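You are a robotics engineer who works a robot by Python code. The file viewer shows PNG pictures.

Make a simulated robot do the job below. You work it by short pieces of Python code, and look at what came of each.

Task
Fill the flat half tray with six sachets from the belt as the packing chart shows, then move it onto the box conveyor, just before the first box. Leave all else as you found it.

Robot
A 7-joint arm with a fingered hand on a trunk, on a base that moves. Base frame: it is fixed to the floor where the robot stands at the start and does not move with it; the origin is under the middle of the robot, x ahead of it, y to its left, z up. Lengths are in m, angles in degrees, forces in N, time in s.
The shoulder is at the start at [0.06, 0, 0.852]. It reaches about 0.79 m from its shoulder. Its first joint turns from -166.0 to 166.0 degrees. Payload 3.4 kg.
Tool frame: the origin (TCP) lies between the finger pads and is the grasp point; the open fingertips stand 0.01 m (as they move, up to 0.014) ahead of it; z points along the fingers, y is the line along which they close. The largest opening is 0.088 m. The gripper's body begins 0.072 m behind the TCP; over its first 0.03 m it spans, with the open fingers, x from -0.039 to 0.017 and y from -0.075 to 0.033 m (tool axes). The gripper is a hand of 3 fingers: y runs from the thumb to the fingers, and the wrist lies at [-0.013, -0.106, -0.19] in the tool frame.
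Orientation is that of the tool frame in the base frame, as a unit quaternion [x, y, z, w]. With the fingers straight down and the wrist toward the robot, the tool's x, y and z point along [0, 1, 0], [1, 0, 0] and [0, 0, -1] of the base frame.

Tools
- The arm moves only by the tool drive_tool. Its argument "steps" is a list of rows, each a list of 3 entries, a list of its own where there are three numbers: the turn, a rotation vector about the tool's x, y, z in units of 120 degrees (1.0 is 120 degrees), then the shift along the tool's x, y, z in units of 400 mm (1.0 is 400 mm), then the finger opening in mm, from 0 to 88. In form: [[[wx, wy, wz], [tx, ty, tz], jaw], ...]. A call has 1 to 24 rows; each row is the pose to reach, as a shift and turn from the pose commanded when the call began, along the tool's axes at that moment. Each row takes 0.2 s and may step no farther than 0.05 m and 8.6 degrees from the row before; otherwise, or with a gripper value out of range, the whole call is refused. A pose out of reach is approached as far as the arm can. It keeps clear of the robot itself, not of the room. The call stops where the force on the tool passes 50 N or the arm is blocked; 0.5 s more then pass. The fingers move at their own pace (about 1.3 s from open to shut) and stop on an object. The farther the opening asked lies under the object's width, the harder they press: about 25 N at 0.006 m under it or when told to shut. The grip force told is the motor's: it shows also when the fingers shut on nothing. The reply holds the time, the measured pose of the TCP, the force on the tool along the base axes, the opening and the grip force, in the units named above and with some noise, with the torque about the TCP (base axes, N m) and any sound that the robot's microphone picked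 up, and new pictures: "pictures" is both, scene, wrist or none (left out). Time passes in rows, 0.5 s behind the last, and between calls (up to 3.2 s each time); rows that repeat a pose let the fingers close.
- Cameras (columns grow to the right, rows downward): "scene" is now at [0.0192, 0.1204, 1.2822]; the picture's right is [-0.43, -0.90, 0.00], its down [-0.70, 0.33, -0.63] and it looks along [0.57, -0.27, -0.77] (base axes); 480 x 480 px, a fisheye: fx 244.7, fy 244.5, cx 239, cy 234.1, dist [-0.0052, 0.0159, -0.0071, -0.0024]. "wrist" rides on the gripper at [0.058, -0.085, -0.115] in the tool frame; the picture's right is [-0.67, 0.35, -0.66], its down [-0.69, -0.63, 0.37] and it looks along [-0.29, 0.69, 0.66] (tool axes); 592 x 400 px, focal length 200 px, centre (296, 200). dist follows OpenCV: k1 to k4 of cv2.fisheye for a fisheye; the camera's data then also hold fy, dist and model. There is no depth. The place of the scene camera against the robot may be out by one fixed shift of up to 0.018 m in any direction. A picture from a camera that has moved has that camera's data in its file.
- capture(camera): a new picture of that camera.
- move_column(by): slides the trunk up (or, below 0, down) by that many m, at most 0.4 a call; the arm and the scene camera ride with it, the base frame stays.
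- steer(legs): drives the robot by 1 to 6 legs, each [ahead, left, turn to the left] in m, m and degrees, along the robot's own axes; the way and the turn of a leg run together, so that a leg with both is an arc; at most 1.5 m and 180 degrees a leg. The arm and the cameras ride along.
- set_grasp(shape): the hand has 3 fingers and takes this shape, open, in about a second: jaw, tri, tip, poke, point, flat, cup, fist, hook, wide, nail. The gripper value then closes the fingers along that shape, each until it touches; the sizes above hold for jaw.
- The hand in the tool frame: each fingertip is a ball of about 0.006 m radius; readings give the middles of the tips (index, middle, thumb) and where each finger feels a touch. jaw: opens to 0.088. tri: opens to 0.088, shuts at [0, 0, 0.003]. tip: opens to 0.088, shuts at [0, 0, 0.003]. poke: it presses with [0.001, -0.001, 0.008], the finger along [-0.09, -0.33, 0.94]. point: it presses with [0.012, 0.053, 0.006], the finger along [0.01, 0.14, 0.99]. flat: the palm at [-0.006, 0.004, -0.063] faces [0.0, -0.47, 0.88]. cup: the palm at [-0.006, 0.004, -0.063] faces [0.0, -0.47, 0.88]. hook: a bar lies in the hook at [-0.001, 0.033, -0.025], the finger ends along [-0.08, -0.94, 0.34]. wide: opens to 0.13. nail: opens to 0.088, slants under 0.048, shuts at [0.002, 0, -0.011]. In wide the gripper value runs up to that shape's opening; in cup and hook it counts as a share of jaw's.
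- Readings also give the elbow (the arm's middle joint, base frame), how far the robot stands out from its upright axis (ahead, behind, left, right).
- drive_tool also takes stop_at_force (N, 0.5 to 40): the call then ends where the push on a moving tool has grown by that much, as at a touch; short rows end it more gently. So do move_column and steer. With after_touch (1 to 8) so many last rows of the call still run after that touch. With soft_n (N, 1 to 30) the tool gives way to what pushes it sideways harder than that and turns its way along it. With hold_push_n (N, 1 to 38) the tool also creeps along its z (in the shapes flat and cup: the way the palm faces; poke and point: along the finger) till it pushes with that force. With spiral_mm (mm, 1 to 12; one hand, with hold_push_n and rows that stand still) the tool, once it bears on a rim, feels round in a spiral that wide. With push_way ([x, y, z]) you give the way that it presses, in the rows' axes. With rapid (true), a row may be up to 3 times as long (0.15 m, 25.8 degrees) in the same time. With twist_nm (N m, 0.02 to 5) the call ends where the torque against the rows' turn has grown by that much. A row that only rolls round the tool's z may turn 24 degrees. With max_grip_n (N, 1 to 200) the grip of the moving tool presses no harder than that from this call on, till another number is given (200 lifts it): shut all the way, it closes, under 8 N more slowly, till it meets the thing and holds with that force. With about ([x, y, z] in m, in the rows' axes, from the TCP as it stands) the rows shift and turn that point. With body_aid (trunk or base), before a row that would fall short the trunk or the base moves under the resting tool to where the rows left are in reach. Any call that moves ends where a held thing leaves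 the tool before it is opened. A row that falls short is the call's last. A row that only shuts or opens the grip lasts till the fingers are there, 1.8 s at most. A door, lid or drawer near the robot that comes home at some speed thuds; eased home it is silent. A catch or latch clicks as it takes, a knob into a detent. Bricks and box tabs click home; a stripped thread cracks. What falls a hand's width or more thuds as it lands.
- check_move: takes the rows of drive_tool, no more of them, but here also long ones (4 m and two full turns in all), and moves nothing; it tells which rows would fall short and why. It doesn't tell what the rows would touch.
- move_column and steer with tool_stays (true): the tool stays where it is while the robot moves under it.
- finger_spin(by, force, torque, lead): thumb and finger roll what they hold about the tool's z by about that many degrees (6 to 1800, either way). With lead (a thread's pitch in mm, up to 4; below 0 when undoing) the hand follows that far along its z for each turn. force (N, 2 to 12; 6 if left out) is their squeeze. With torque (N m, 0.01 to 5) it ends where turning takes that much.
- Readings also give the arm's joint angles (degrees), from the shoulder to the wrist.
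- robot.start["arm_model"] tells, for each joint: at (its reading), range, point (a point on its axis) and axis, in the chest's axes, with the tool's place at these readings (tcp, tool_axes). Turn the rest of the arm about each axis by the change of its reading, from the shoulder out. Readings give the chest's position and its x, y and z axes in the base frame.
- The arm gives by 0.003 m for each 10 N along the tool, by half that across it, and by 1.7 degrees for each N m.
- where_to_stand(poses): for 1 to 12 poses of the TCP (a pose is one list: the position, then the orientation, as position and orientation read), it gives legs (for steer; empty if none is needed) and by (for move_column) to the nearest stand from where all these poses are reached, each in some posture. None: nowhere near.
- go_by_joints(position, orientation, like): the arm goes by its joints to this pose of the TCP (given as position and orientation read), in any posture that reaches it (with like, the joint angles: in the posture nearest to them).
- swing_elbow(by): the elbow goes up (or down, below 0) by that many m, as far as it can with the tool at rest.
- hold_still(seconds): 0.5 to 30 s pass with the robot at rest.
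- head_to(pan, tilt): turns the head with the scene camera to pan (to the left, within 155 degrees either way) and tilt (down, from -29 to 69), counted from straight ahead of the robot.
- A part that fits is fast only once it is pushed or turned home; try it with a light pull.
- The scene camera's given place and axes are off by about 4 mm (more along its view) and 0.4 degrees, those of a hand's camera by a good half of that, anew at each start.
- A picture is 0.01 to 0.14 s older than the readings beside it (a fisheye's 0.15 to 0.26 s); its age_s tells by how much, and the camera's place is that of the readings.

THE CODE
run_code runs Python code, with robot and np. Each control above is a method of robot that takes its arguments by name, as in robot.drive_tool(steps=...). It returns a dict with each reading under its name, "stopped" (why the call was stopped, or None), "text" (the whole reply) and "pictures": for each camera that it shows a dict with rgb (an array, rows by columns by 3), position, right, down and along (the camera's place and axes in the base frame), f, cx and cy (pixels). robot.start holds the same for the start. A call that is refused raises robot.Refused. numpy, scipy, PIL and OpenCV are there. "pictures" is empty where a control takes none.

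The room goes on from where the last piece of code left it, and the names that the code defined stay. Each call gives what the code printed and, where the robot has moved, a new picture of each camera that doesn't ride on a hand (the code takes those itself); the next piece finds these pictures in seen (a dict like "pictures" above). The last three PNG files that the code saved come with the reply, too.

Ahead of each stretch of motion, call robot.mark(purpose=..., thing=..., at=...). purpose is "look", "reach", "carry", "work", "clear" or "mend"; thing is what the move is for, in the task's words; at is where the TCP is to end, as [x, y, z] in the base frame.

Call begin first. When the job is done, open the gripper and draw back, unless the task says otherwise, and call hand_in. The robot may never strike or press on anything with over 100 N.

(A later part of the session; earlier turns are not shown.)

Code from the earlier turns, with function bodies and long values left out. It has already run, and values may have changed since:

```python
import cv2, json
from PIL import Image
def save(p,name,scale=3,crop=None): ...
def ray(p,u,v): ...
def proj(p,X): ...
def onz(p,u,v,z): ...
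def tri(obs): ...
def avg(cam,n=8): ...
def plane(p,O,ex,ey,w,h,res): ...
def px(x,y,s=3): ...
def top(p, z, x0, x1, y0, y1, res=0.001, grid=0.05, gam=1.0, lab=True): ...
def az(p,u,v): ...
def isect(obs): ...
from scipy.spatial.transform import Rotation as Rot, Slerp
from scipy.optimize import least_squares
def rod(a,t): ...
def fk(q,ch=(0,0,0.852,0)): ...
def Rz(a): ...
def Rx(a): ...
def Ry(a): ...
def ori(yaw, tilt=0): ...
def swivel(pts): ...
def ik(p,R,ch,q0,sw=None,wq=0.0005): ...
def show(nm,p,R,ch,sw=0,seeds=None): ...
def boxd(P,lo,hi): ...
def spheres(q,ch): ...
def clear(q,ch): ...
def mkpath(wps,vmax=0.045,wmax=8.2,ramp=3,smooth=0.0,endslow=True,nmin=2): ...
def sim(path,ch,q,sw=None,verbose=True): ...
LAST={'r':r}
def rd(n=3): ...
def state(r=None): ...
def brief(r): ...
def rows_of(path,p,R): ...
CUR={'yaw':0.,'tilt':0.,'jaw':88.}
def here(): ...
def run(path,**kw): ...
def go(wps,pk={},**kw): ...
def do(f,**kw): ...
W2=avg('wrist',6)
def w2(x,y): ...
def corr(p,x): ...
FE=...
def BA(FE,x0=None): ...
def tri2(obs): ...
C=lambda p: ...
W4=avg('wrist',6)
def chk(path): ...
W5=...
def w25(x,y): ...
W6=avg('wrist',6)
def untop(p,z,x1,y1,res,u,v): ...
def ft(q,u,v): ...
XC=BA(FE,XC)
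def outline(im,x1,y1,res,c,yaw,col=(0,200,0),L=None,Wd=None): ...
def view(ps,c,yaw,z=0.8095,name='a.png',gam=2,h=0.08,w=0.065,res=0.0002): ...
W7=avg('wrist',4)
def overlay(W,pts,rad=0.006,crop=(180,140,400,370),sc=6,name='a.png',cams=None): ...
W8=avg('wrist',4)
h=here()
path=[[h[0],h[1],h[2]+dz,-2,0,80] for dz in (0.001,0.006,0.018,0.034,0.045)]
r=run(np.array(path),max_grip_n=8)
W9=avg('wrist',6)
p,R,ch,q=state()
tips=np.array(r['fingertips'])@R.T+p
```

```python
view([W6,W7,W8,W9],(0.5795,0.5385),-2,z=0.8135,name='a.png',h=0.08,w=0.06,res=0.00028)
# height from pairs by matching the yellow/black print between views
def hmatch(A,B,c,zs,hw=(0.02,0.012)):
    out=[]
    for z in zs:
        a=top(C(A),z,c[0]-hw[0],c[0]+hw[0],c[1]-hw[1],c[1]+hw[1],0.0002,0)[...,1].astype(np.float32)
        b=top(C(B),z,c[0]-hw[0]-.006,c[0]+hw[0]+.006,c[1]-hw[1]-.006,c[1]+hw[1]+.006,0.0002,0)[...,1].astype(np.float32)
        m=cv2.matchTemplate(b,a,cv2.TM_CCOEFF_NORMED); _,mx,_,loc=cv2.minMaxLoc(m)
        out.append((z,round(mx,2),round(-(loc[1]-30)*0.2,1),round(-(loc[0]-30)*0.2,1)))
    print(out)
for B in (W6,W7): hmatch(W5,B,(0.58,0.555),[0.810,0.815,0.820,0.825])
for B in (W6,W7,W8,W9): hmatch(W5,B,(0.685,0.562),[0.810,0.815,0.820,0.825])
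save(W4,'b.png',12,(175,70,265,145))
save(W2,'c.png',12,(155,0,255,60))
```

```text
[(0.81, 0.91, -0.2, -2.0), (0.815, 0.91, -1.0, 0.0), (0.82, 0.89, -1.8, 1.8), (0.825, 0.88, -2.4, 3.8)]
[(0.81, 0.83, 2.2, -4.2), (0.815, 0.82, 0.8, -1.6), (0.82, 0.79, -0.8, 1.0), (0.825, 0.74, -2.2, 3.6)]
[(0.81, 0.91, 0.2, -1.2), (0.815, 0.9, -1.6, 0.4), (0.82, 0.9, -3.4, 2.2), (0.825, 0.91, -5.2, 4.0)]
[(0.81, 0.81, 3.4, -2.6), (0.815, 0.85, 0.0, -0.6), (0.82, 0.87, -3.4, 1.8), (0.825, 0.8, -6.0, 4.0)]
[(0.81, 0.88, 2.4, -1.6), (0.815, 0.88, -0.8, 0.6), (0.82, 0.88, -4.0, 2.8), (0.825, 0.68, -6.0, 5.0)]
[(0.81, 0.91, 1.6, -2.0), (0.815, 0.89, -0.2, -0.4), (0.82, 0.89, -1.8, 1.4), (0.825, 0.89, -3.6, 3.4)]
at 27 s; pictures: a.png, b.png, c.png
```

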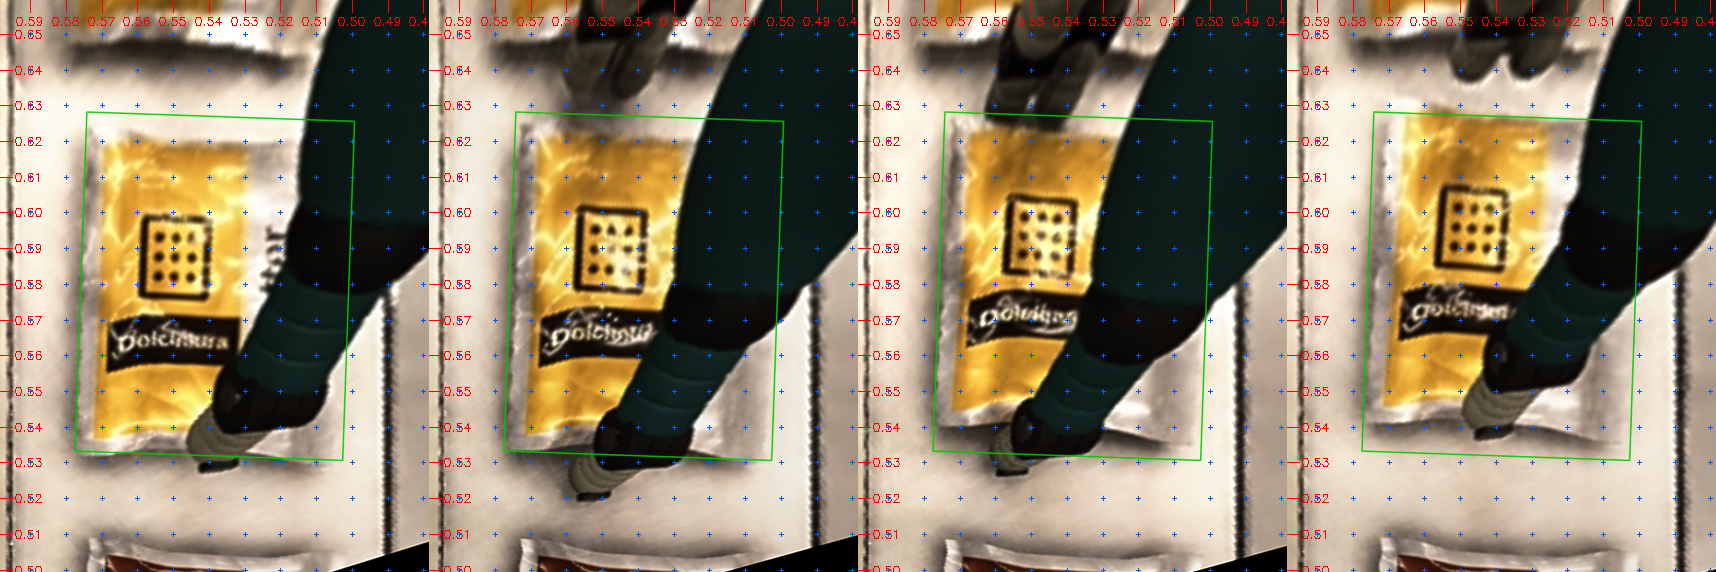

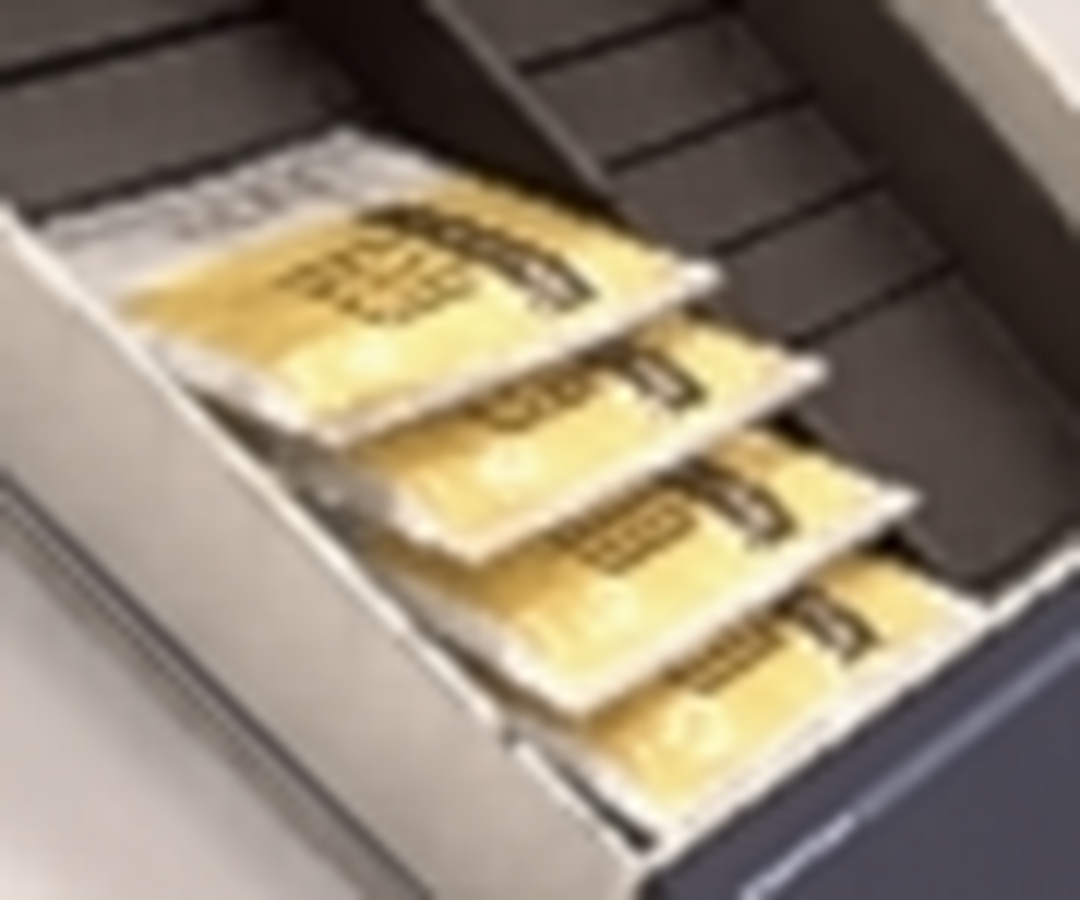

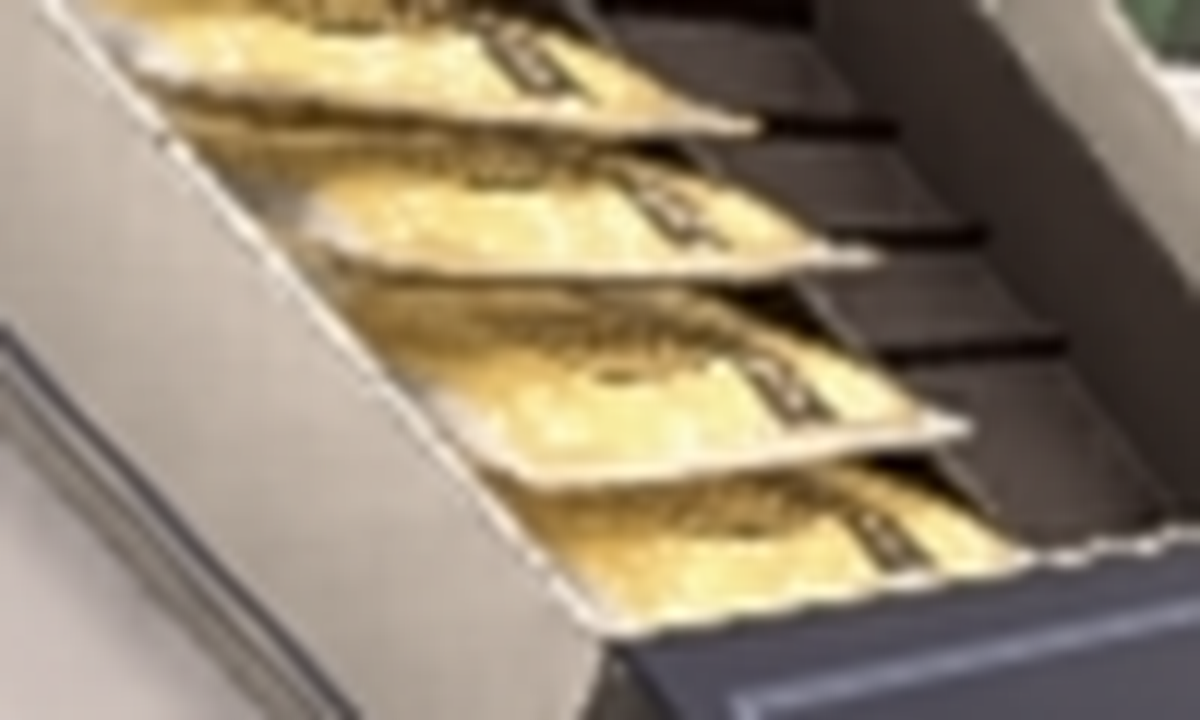

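```python
def gray(W): return cv2.cvtColor(W['rgb'],cv2.COLOR_RGB2GRAY)
HM=np.full((400,592),255,np.uint8)
cv2.fillPoly(HM,[np.array([[235,330],[235,285],[295,250],[295,170],[370,155],[470,205],[592,170],[592,400],[420,400],[375,275],[290,330]])],0)
def up(W,k=2): return cv2.resize(gray(W),None,fx=k,fy=k,interpolation=cv2.INTER_CUBIC)
def sift_tracks(Ws,ref=0):
    sift=cv2.SIFT_create(contrastThreshold=0.02); M=cv2.resize(HM,None,fx=2,fy=2)
    KD=[sift.detectAndCompute(up(W),M) for W in Ws]; bf=cv2.BFMatcher(); tr={}
    k0,d0=KD[ref]
    for j,(k,d) in enumerate(KD):
        if j==ref: continue
        for m,n in bf.knnMatch(d0,d,k=2):
            if m.distance<0.7*n.distance:
                a=px(*k0[m.queryIdx].pt,2); b=px(*k[m.trainIdx].pt,2)
                X,e=tri2([(C(Ws[ref]),*a),(C(Ws[j]),*b)])
                d1=ray(C(Ws[ref]),*a); d2=ray(C(Ws[j]),*b); bl=Ws[j]['position']-Ws[ref]['position']; nn=np.cross(bl,d1); nn/=np.linalg.norm(nn)
                if abs(nn@d2)<0.015 and d1@d2>0.85: tr.setdefault(m.queryIdx,{ref:a})[j]=b
    return list(tr.values())
Ws=[W6,W5,W7,W8,W9]
TR_=sift_tracks(Ws); print(len(TR_),[sum(j in t for t in TR_) for j in range(5)])
def adj(W,x):
    q=dict(W); Rr=Rot.from_rotvec(x[3:6]).as_matrix(); q['position']=W['position']+x[:3]
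    for k in('right','down','along'): q[k]=Rr@W[k]
    return q
from scipy.sparse import lil_matrix
def BA2(Ws,T,st=0.0004,sr=0.004):
    Cs=[C(W) for W in Ws]; n=len(Ws)
    # inverse depth from view 0
    P=[]
    for t in T:
        X,_=tri2([(Cs[j],*uv) for j,uv in t.items()]); d=ray(Cs[0],*t[0]); z=(X-Cs[0]['position'])@d
        P.append([*t[0],1/z if z>0.05 else 0.1])
    P=np.array(P); oi=np.array([i for i,t in enumerate(T) for j in t]); oj=np.array([j for t in T for j in t]); ouv=np.array([uv for t in T for uv in t.values()])
    def f(x):
        cs=[adj(Cs[j],x[6*j:6*j+6]) for j in range(n)]; p=x[6*n:].reshape(-1,3); d=ray(Cs[0],p[:,0],p[:,1]); r=np.zeros((len(oi),2))
        for j in range(n):
            m=oj==j; v=d[oi[m]]+(Cs[0]['position']-cs[j]['position'])*p[oi[m],2:3]
            r[m]=proj(cs[j],cs[j]['position']+v)-ouv[m]
        return np.r_[r.ravel()/0.25,(x[:6*n].reshape(n,6)/([st]*3+[sr]*3)).ravel()]
    S=lil_matrix((2*len(oi)+6*n,6*n+P.size),dtype=int)
    for k,(i,j) in enumerate(zip(oi,oj)): S[2*k:2*k+2,6*j:6*j+6]=1; S[2*k:2*k+2,6*n+3*i:6*n+3*i+3]=1
    for k in range(6*n): S[2*len(oi)+k,k]=1
    o=least_squares(f,np.r_[np.zeros(6*n),P.ravel()],jac_sparsity=S,loss='soft_l1',x_scale='jac',max_nfev=60)
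    x=o.x; res=np.linalg.norm(f(x)[:2*len(oi)].reshape(-1,2),axis=1)*0.25
    print('median res',np.median(res)); print(np.c_[x[:6*n].reshape(n,6)[:,:3]*1000,np.degrees(x[:6*n].reshape(n,6)[:,3:])].round(2))
    p=x[6*n:].reshape(-1,3); X=Cs[0]['position']+ray(Cs[0],p[:,0],p[:,1])/p[:,2:3]
    return [adj(Cs[j],x[6*j:6*j+6]) for j in range(n)],X,np.array([res[oi==i].max() for i in range(len(T))])
T2=[]
for t in TR_:
    X=onz(C(W6),*t[0],0.815)
    if 0.525<X[0]<0.635 and 0.495<X[1]<0.58: t={j:v for j,v in t.items() if j<3}
    if len(t)>1: T2.append(t)
cs,X,res=BA2(Ws,T2)
for t,x,e in zip(T2,X,res):
    if 0.4<x[0]<0.78 and 0.44<x[1]<0.63 and 0.78<x[2]<0.835 and 1 in t and e<0.8: print(x,list(t),round(e,2))
```

```text
941 [941, 141, 323, 329, 514]
median res 0.19121864236980674
[[ 0.07 -0.33  0.73 -0.01  0.05  0.05]
 [-0.55  0.17 -0.16 -0.09  0.06 -0.03]
 [ 0.16  0.12 -0.49  0.03 -0.03 -0.02]
 [ 0.32 -0.59 -0.47  0.02 -0.05  0.05]
 [-0.13  0.67  0.18  0.03 -0.06 -0.08]]
[0.5011 0.5662 0.8115] [0, 1, 4] 0.43
[0.4987 0.5376 0.8144] [0, 1, 2] 0.18
[0.4987 0.5376 0.8147] [0, 1, 2, 3] 0.51
[0.694  0.5631 0.816 ] [0, 1, 2, 3] 0.75
at 27 s; pictures: none, as the robot has not moved
```

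```python
from scipy.ndimage import gaussian_filter1d
def linepos(cam,z,x0,x1,y0,y1):
    im=top(cam,z,x0,x1,y0,y1,0.0001,0).astype(float).mean(2).mean(0); im=gaussian_filter1d(im,3)
    return y1-im.argmin()*0.0001
for z in (0.800,0.804,0.808,0.812):
    print(z,'near',[round(linepos(c,z,0.49,0.52,0.474,0.496),4) for c in cs],'far',[round(linepos(c,z,0.52,0.60,0.588,0.598),4) for c in cs])
for z in (0.810,0.815,0.820):
    for j in (0,2,3,4):
        a=top(cs[1],z,0.678,0.72,0.553,0.572,0.0002,0)[...,1].astype(np.float32); b=top(cs[j],z,0.672,0.726,0.547,0.578,0.0002,0)[...,1].astype(np.float32)
        _,mx,_,loc=cv2.minMaxLoc(cv2.matchTemplate(b,a,cv2.TM_CCOEFF_NORMED)); print(z,j,round(mx,2),(30-loc[1])*.2,(30-loc[0])*.2,end=' | ')
    print()
    for j in (0,2):
        a=top(cs[1],z,0.576,0.602,0.542,0.562,0.0002,0)[...,1].astype(np.float32); b=top(cs[j],z,0.570,0.608,0.536,0.568,0.0002,0)[...,1].astype(np.float32)
        _,mx,_,loc=cv2.minMaxLoc(cv2.matchTemplate(b,a,cv2.TM_CCOEFF_NORMED)); print('   logo',z,j,round(mx,2),(30-loc[1])*.2,(30-loc[0])*.2,end=' | ')
    print()
Image.fromarray(np.vstack([np.hstack([top(c,0.810,0.485,0.555,0.48,0.60,0.00015,0.01,gam=2) for c in (cs[1],cs[2])]),np.hstack([top(c,0.810,0.61,0.68,0.48,0.60,0.00015,0.01,gam=2) for c in (cs[1],cs[2])])])).save('a.png')
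```

```text
0.8 near [np.float64(0.4772), np.float64(0.4803), np.float64(0.4762), np.float64(0.477), np.float64(0.4769)] far [np.float64(0.5938), np.float64(0.5959), np.float64(0.5929), np.float64(0.5933), np.float64(0.5933)]
0.804 near [np.float64(0.4807), np.float64(0.4818), np.float64(0.4806), np.float64(0.4813), np.float64(0.4804)] far [np.float64(0.5942), np.float64(0.5952), np.float64(0.5936), np.float64(0.594), np.float64(0.5939)]
0.808 near [np.float64(0.4842), np.float64(0.4834), np.float64(0.485), np.float64(0.4856), np.float64(0.484)] far [np.float64(0.5947), np.float64(0.5945), np.float64(0.5943), np.float64(0.5948), np.float64(0.5944)]
0.812 near [np.float64(0.4877), np.float64(0.485), np.float64(0.4894), np.float64(0.4899), np.float64(0.4876)] far [np.float64(0.5952), np.float64(0.5938), np.float64(0.5951), np.float64(0.5955), np.float64(0.595)]
0.81 0 0.91 2.0 -1.8 | 0.81 2 0.88 4.0 -2.8000000000000003 | 0.81 3 0.87 3.6 -2.2 | 0.81 4 0.86 3.2 -2.0 | 
   logo 0.81 0 0.91 1.0 -2.4000000000000004 |    logo 0.81 2 0.82 3.0 -3.8000000000000003 | 
0.815 0 0.89 0.4 0.0 | 0.815 2 0.84 0.6000000000000001 -0.4 | 0.815 3 0.86 0.2 0.2 | 0.815 4 0.82 1.4000000000000001 -0.2 | 
   logo 0.815 0 0.91 0.2 -0.6000000000000001 |    logo 0.815 2 0.8 1.4000000000000001 -1.2000000000000002 | 
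0.82 0 0.88 -1.4000000000000001 1.6 | 0.82 2 0.79 -2.8000000000000003 2.0 | 0.82 3 0.87 -3.2 2.4000000000000004 | 0.82 4 0.86 -0.2 1.6 | 
   logo 0.82 0 0.89 -0.6000000000000001 1.4000000000000001 |    logo 0.82 2 0.75 -0.2 1.4000000000000001 |
at 27 s; pictures: a.png
```

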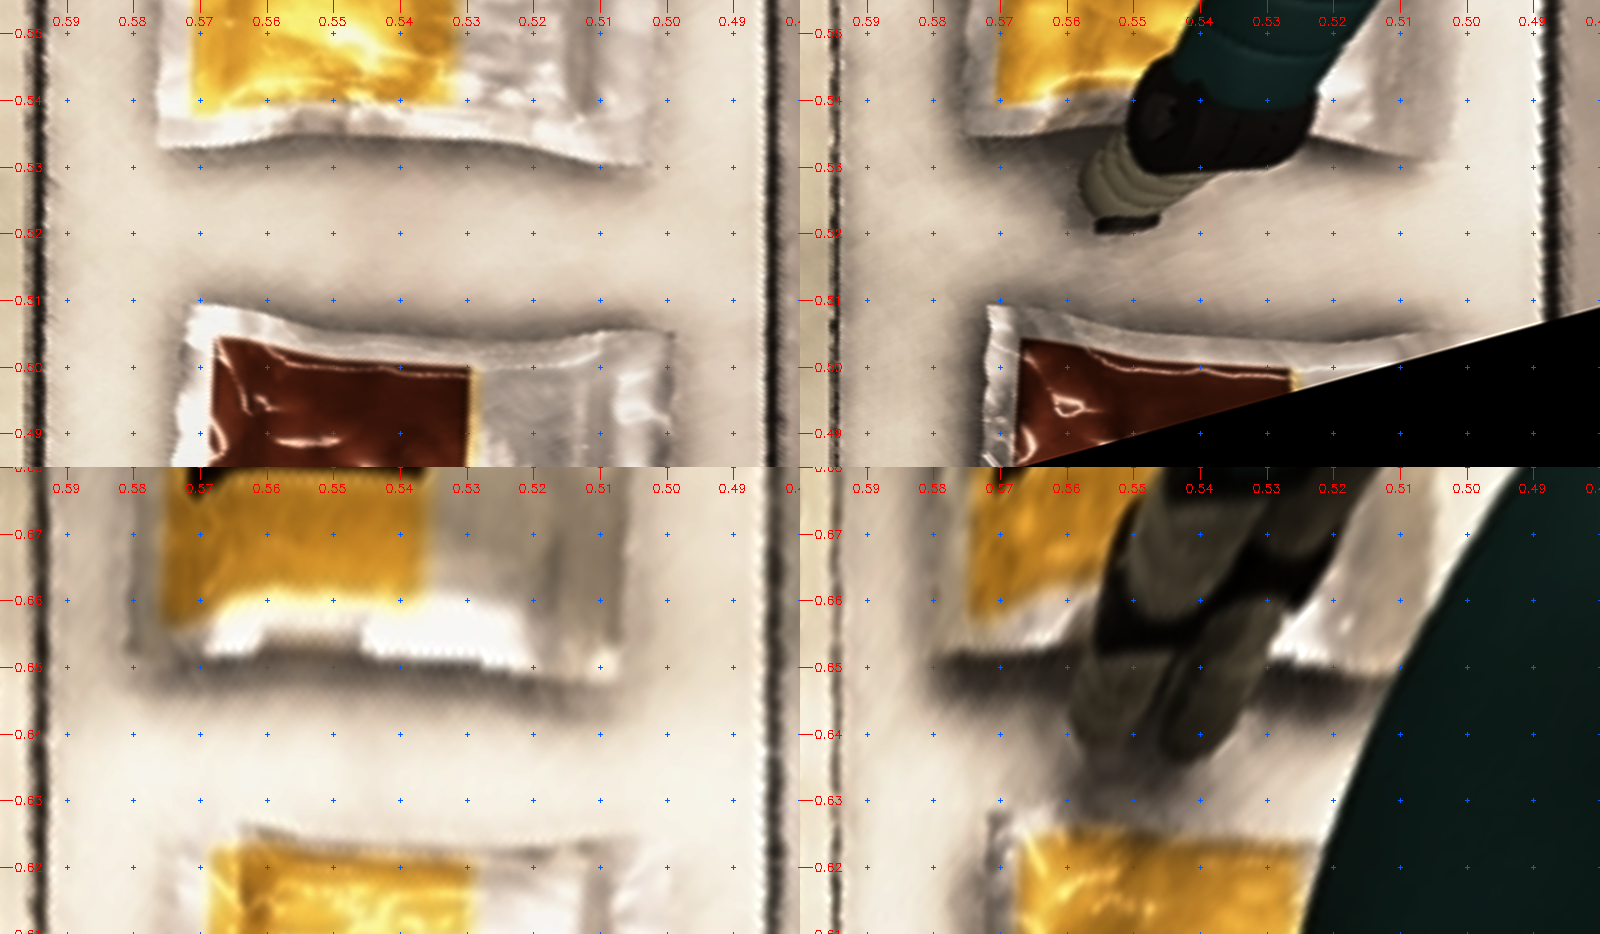

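```python
def BA(FE,x0,tp=(0,0,-0.005),ts=(0.0012,0.0012,0.0005)):
    def f(x):
        r=[]
        for k,ob in FE.items():
            _,e=tri2([(corr(p,x),u,v) for p,u,v in ob]); r+=list(np.ravel(e)/0.5)
        r+=list(x[0:3]/0.012)+list(x[3:6]/0.005)+list((x[6:9]-tp)/ts)+list(x[9:12]/0.003)
        return np.array(r)
    return least_squares(f,x0,loss='soft_l1',x_scale=0.005).x
XC0=XC.copy(); x0=XC.copy(); x0[8]=-0.005
XC=BA(FE,x0); print(XC)
for k in ('screw','screw2','screw3','logo','cocoa2','cocoa3','bolt','railR'): print(k,tri2([(C(p),u,v) for p,u,v in FE[k]])[0])
p,R,ch,q=state(); tips=np.array(r['fingertips'])@R.T+p
overlay(W9,tips,sc=5,name='b.png')
view([W8,W9],(0.583,0.537),-3,z=0.815,name='a.png')
```

```text
[ 0.0062 -0.0116 -0.0001  0.0026  0.0013  0.005  -0.0004 -0.0001 -0.005  -0.001  -0.0099 -0.0068]
screw [ 0.4205 -0.114   0.7507]
screw2 [ 0.6092 -0.0969  0.7505]
screw3 [0.4273 0.1869 0.7517]
logo [0.5841 0.551  0.8178]
cocoa2 [0.2303 0.5532 0.8152]
cocoa3 [0.4559 0.5523 0.8155]
bolt [0.4241 0.1271 0.7936]
railR [0.3539 0.1131 0.7747]
at 27 s; pictures: b.png, a.png
```

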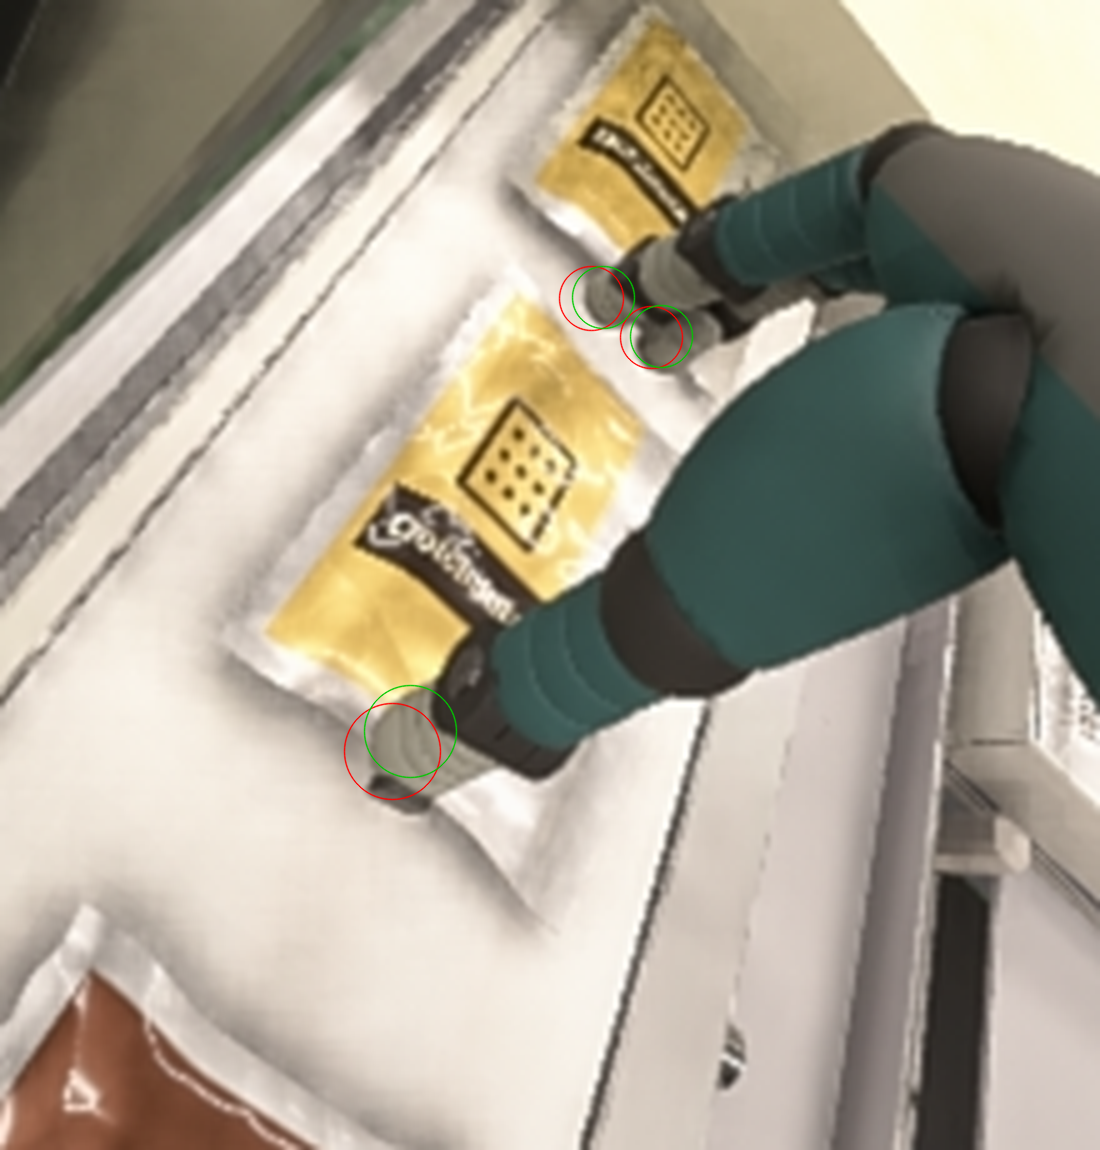

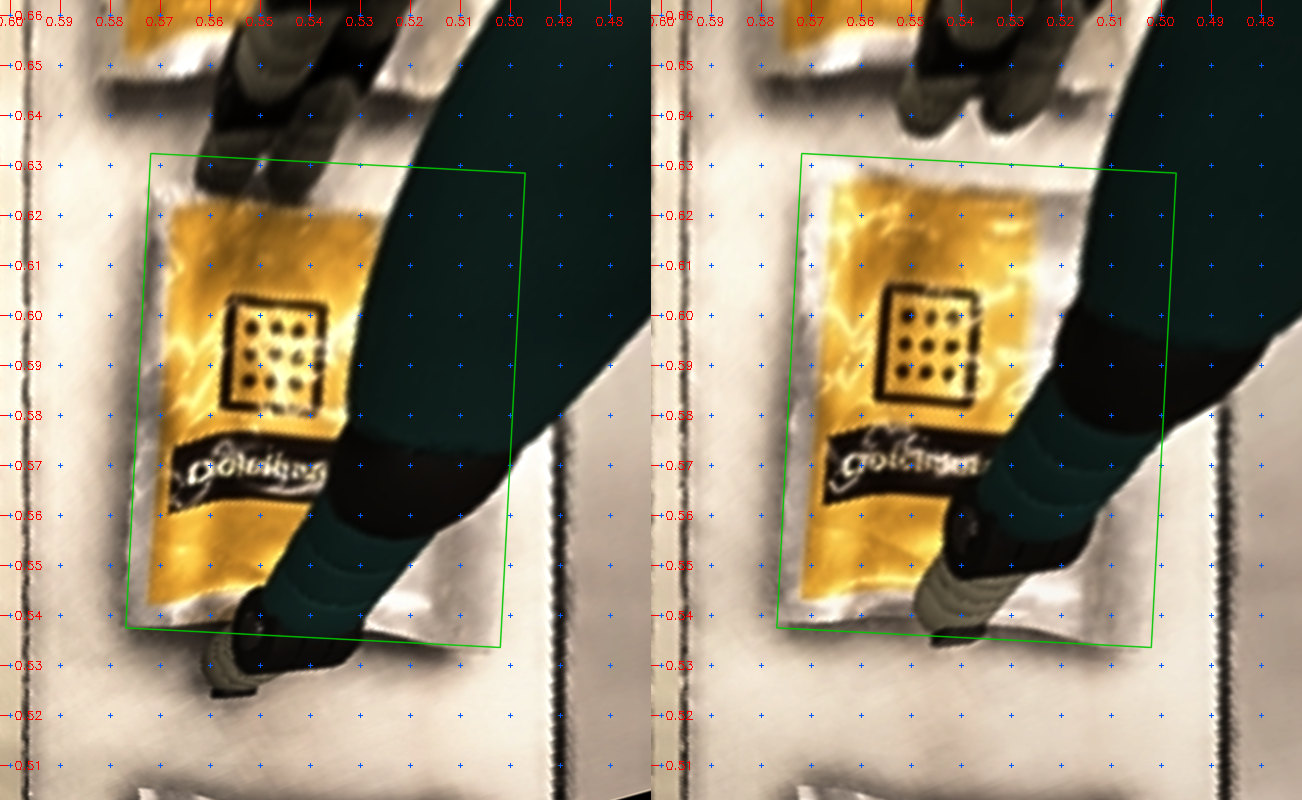

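```python
robot.mark(purpose='mend',thing='butter sachet that slipped on the belt',at=[0.582,0.551,0.816])
CUR['jaw']=80
h=here()
path=[[0.581,0.552,0.840,-3,0,102],[0.5822,0.551,0.839,-3.2,0,102],[0.5822,0.551,0.834,-3.2,0,102],[0.5822,0.551,0.826,-3.2,0,102],[0.5822,0.551,0.820,-3.2,0,102],[0.5822,0.551,0.817,-3.2,0,102],[0.5822,0.551,0.816,-3.2,0,102]]
r=run(np.array(path)); print(r['fingertips'],r.get('touch'))
W10=avg('wrist',3); p,R,ch,q=state(); tips=np.array(r['fingertips'])@R.T+p; print(tips)
overlay(W10,tips,sc=5,name='a.png')
```

```text
t 28.6 pos [0.5814, 0.5516, 0.8156] q [0.728, 0.686, 0.0, -0.002] F [-0.3, 0.5, 0.2] w 0.0985 gf 0.0 stopped None
   joints [-42.8, 56.3, 37.6, 54.3, -69.0, 72.0, 86.7] elbow [0.3705, 0.2508, 1.0458] chest [0.1524, 0.0817, 0.9224] base [0.1509, 0.0818, -0.3]
   >> joints allow a turn about the tool's z of: [20.0, -110.0]
[[0.0049, 0.0552, -0.0005], [-0.0098, 0.0569, -0.0011], [-0.0006, -0.0567, -0.0017]] None
[[0.6368 0.5532 0.816 ]
 [0.6376 0.5384 0.8165]
 [0.5248 0.5544 0.8175]]
at 29 s; pictures: scene, a.png
```

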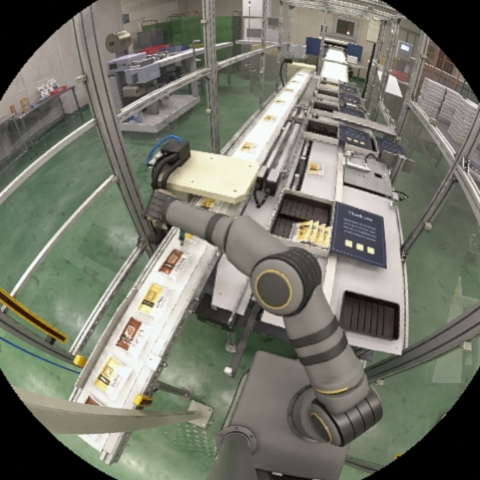

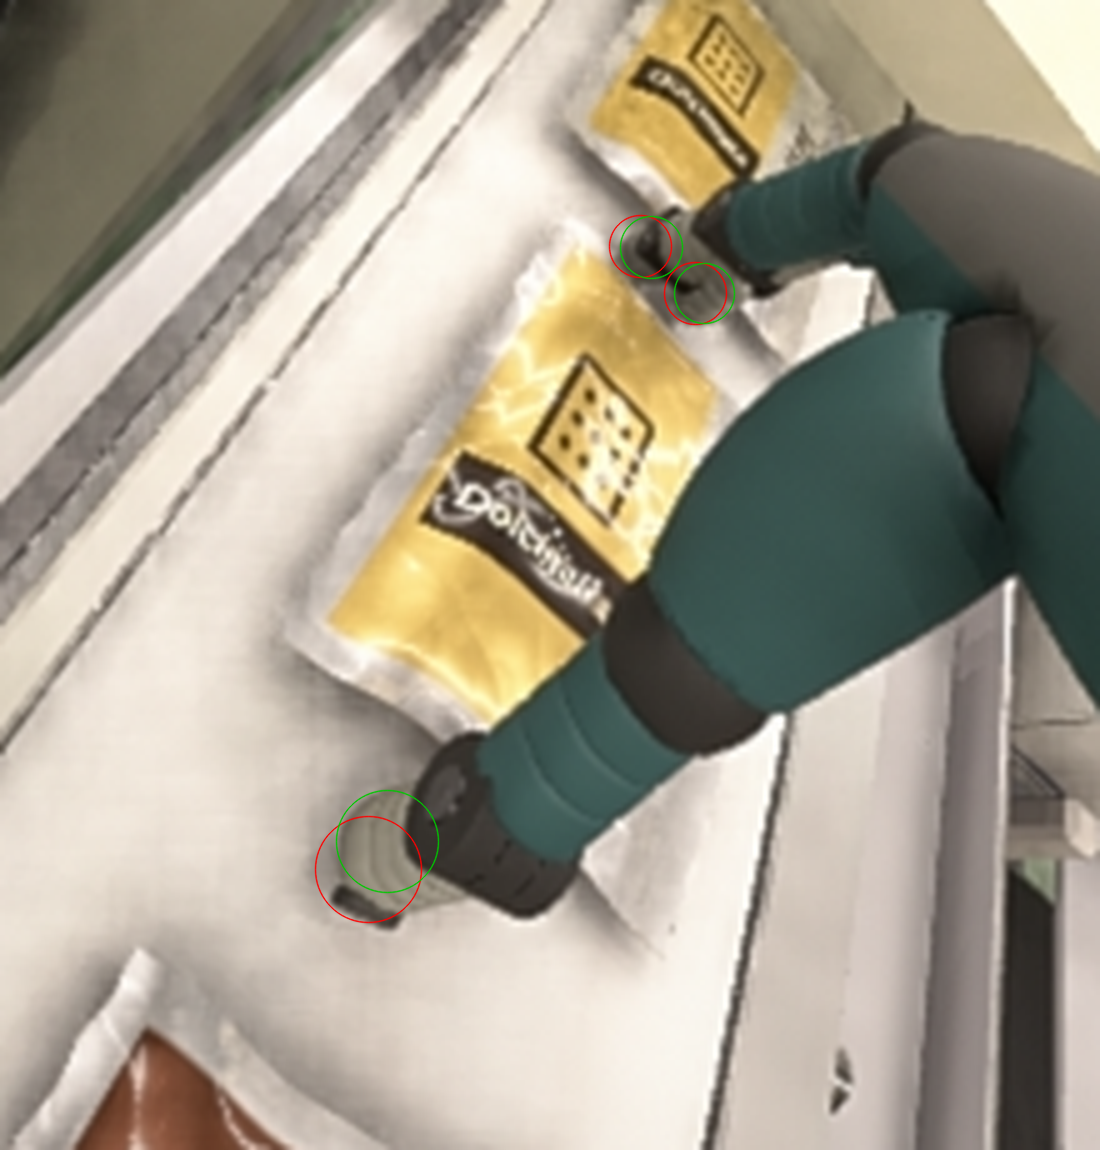

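```python
h=here()
path=[[h[0]+0.0005,h[1],z,-3.2,0,102] for z in np.arange(h[2]-0.0007,h[2]-0.0075,-0.0007)]
r=run(np.array(path),stop_at_force=1.5); print(r['fingertips'],r.get('touch'))
p,R,ch,q=state(); tips=np.array(r['fingertips'])@R.T+p; print(tips)
```

```text
t 29.8 pos [0.5818, 0.5514, 0.8151] q [0.728, 0.686, -0.002, 0.002] F [0.1, 1.1, 0.0] w 0.1022 gf 0.1 stopped stopped in row 4: the force on the tool changed by as much as was asked; the commanded pose now lies on the row's line, as far along as the tool got
   joints [-43.2, 56.7, 37.3, 53.6, -69.2, 72.4, 86.4] elbow [0.3682, 0.2528, 1.0428] chest [0.1524, 0.0817, 0.9224] base [0.1509, 0.0818, -0.3]
   >> joints allow a turn about the tool's z of: [20.0, -110.0]
   >> stopped in row 4: the force on the tool changed by as much as was asked; the commanded pose now lies on the row's line, as far along as the tool got
[[0.0051, 0.0581, -0.002], [-0.0098, 0.0569, -0.0011], [-0.0006, -0.0567, -0.0017]] None
[[0.6401 0.5531 0.8171]
 [0.638  0.5382 0.8163]
 [0.5252 0.5542 0.8168]]
at 30 s; pictures: scene
```

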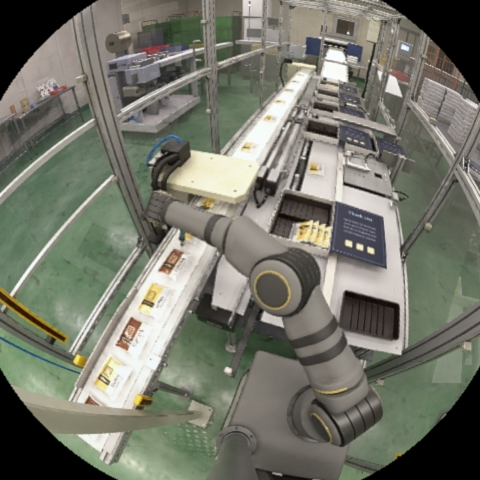

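```python
def shut(jaw=0,n=1,**kw):
    r=robot.drive_tool(steps=[[[0,0,0],[0,0,0],jaw]]*n,**kw); LAST['r']=r; CUR['jaw']=jaw; brief(r); print('   tips',r['fingertips']); return r
r=shut(0,2,max_grip_n=6)
W11=avg('wrist',3); p,R,ch,q=state(); tips=np.array(r['fingertips'])@R.T+p; print(tips)
overlay(W11,tips,sc=5,name='a.png')
```

```text
t 30.8 pos [0.5837, 0.5509, 0.817] q [0.728, 0.685, 0.001, 0.006] F [2.0, -0.5, 5.0] w 0.09 gf 0.1 stopped None
   joints [-43.4, 56.8, 37.1, 53.1, -69.4, 72.5, 86.2] elbow [0.3668, 0.2521, 1.0412] chest [0.1523, 0.0814, 0.9225] base [0.151, 0.0818, -0.3]
   >> mean force: [0.93, -0.27, 3.25]
   >> touch: [[0.0048, 0.0451, 0.0025], [-0.0068, 0.0568, 0.0074], [-0.0005, -0.0474, 0.0026]]
   >> joints allow a turn about the tool's z of: [20.0, -110.0]
   tips [[0.0051, 0.0507, 0.0007], [-0.0096, 0.0541, 0.0012], [-0.0001, -0.0524, -0.0003]]
[[0.6346 0.5529 0.8168]
 [0.6371 0.538  0.8164]
 [0.5314 0.554  0.8168]]
at 31 s; pictures: scene, a.png
```

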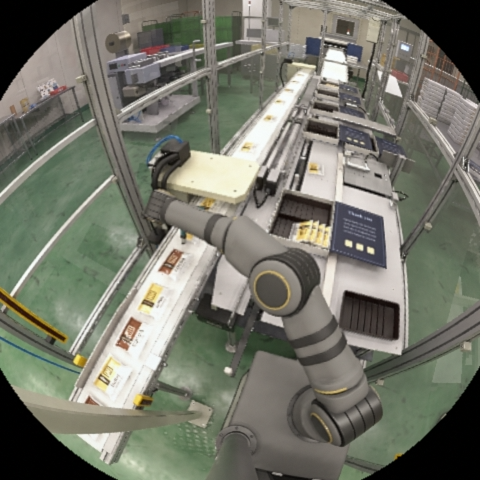

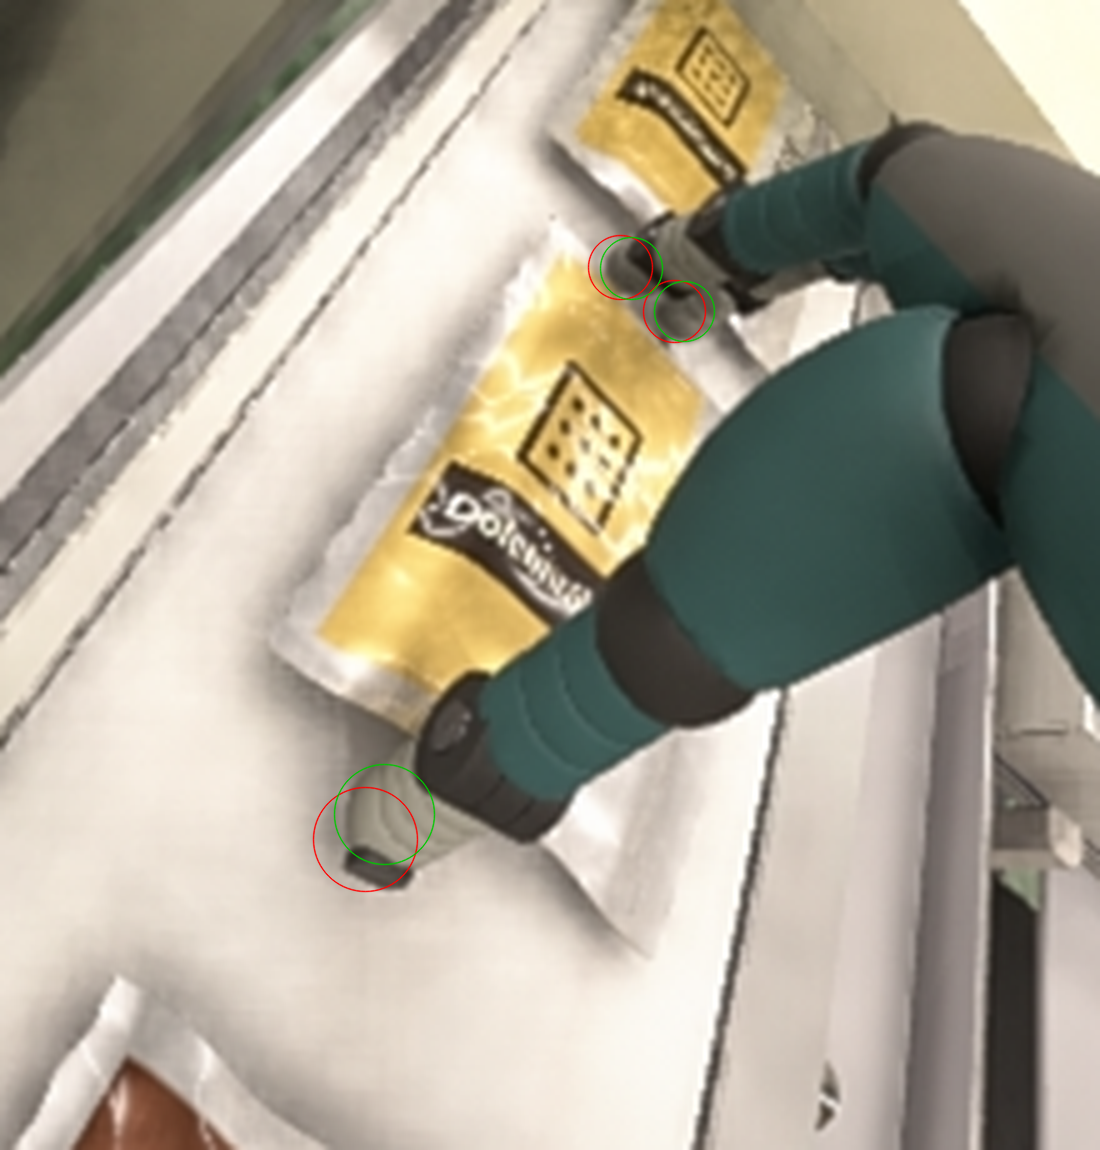

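```python
r=shut(0,3,max_grip_n=6)
W12=avg('wrist',3); p,R,ch,q=state(); tips=np.array(r['fingertips'])@R.T+p; print(tips)
overlay(W12,tips,sc=5,name='a.png')
```

```text
t 31.6 pos [0.5837, 0.5509, 0.8172] q [0.728, 0.686, 0.002, 0.005] F [1.3, 0.1, 5.0] w 0.0885 gf 6.1 stopped None
   joints [-43.4, 56.7, 37.1, 53.2, -69.4, 72.5, 86.3] elbow [0.3668, 0.2521, 1.0412] chest [0.1522, 0.0814, 0.9225] base [0.151, 0.0818, -0.3]
   >> mean force: [1.81, -0.05, 5.3]
   >> touch: [[0.0052, 0.0443, 0.0033], [-0.0075, 0.0549, 0.0083], [0.0004, -0.0464, 0.0013]]
   >> joints allow a turn about the tool's z of: [20.0, -110.0]
   tips [[0.0055, 0.0492, 0.0018], [-0.0097, 0.0517, 0.0019], [-0.0007, -0.0507, 0.0014]]
[[0.6332 0.5535 0.8159]
 [0.6347 0.5381 0.8159]
 [0.5331 0.5532 0.8153]]
at 32 s; pictures: scene, a.png
```

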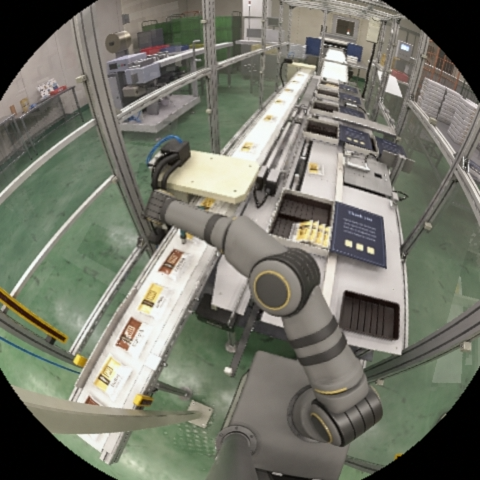

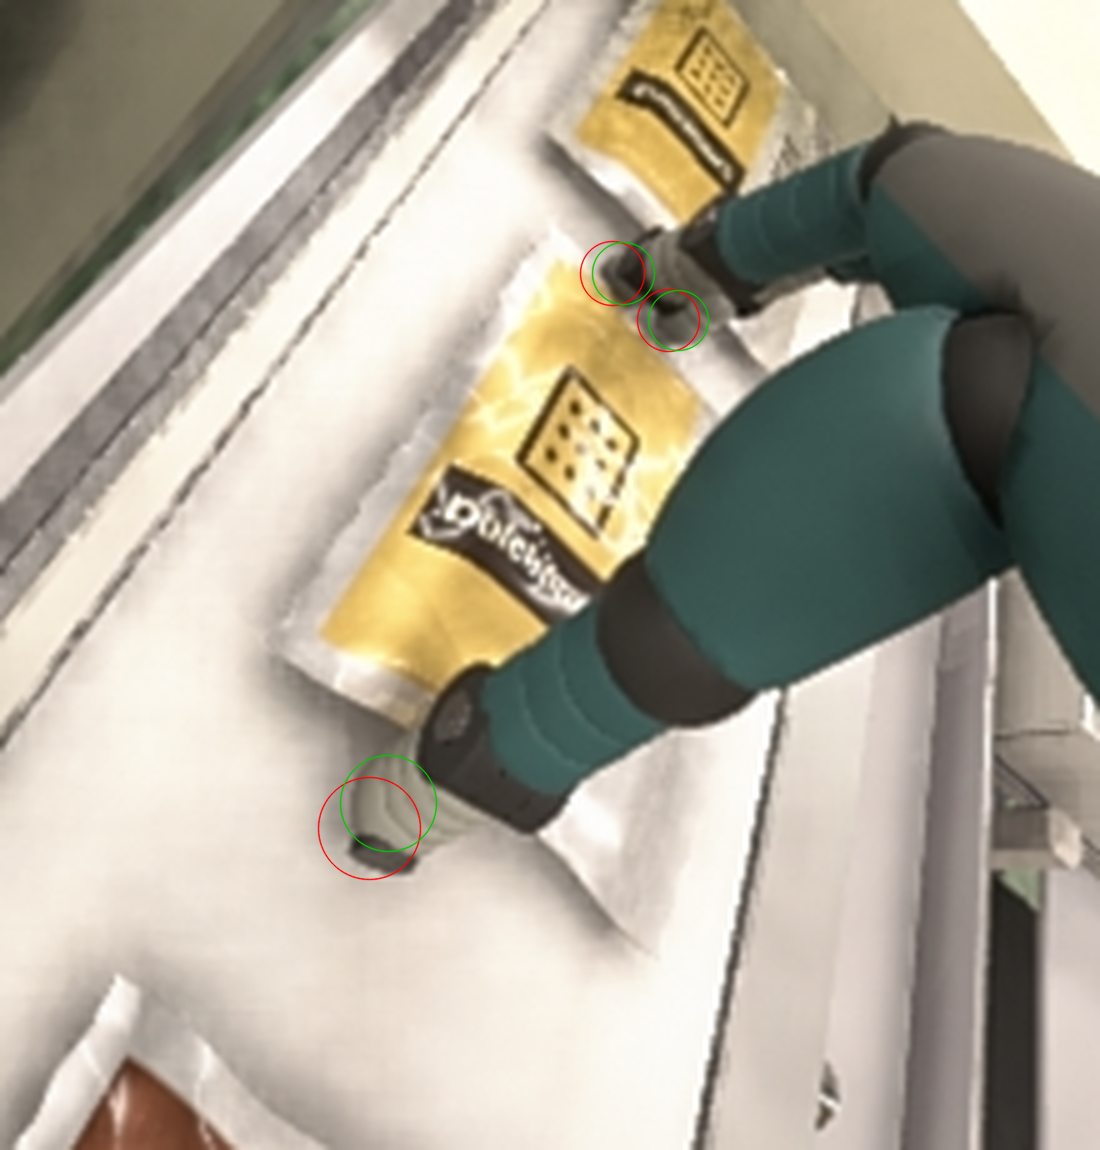

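```python
robot.mark(purpose='carry',thing='butter sachet to place 1 in the tray',at=[0.490,-0.098,0.795])
path=[[[0,0,0],[0,0,-dz/0.4],0] for dz in (0.001,0.002,0.003,0.0045,0.007,0.011,0.016,0.02)]
r=robot.drive_tool(steps=path); LAST['r']=r; brief(r); print(r['fingertips'])
W13=avg('wrist',6); p,R,ch,q=state(); tips=np.array(r['fingertips'])@R.T+p; print(tips)
overlay(W13,tips,sc=5,name='a.png')
```

```text
t 34.1 pos [0.5803, 0.5515, 0.8342] q [0.727, 0.687, -0.002, 0.002] F [0.6, -0.4, 0.8] w 0.0734 gf 0.1 stopped stopped in row 8: the held thing left the tool; the commanded pose is now the measured one
   joints [-43.7, 55.8, 37.6, 51.5, -68.1, 74.2, 84.2] elbow [0.3644, 0.254, 1.0483] chest [0.1524, 0.0817, 0.9224] base [0.1509, 0.0818, -0.3]
   >> joints allow a turn about the tool's z of: [10.0, -110.0]
   >> stopped in row 8: the held thing left the tool; the commanded pose is now the measured one
[[0.0051, 0.0385, 0.005], [-0.009, 0.0398, 0.0032], [0.0003, -0.0401, 0.0032]]
[[0.619  0.5544 0.8292]
 [0.6195 0.5402 0.8311]
 [0.5403 0.554  0.831 ]]
at 35 s; pictures: scene, a.png
```

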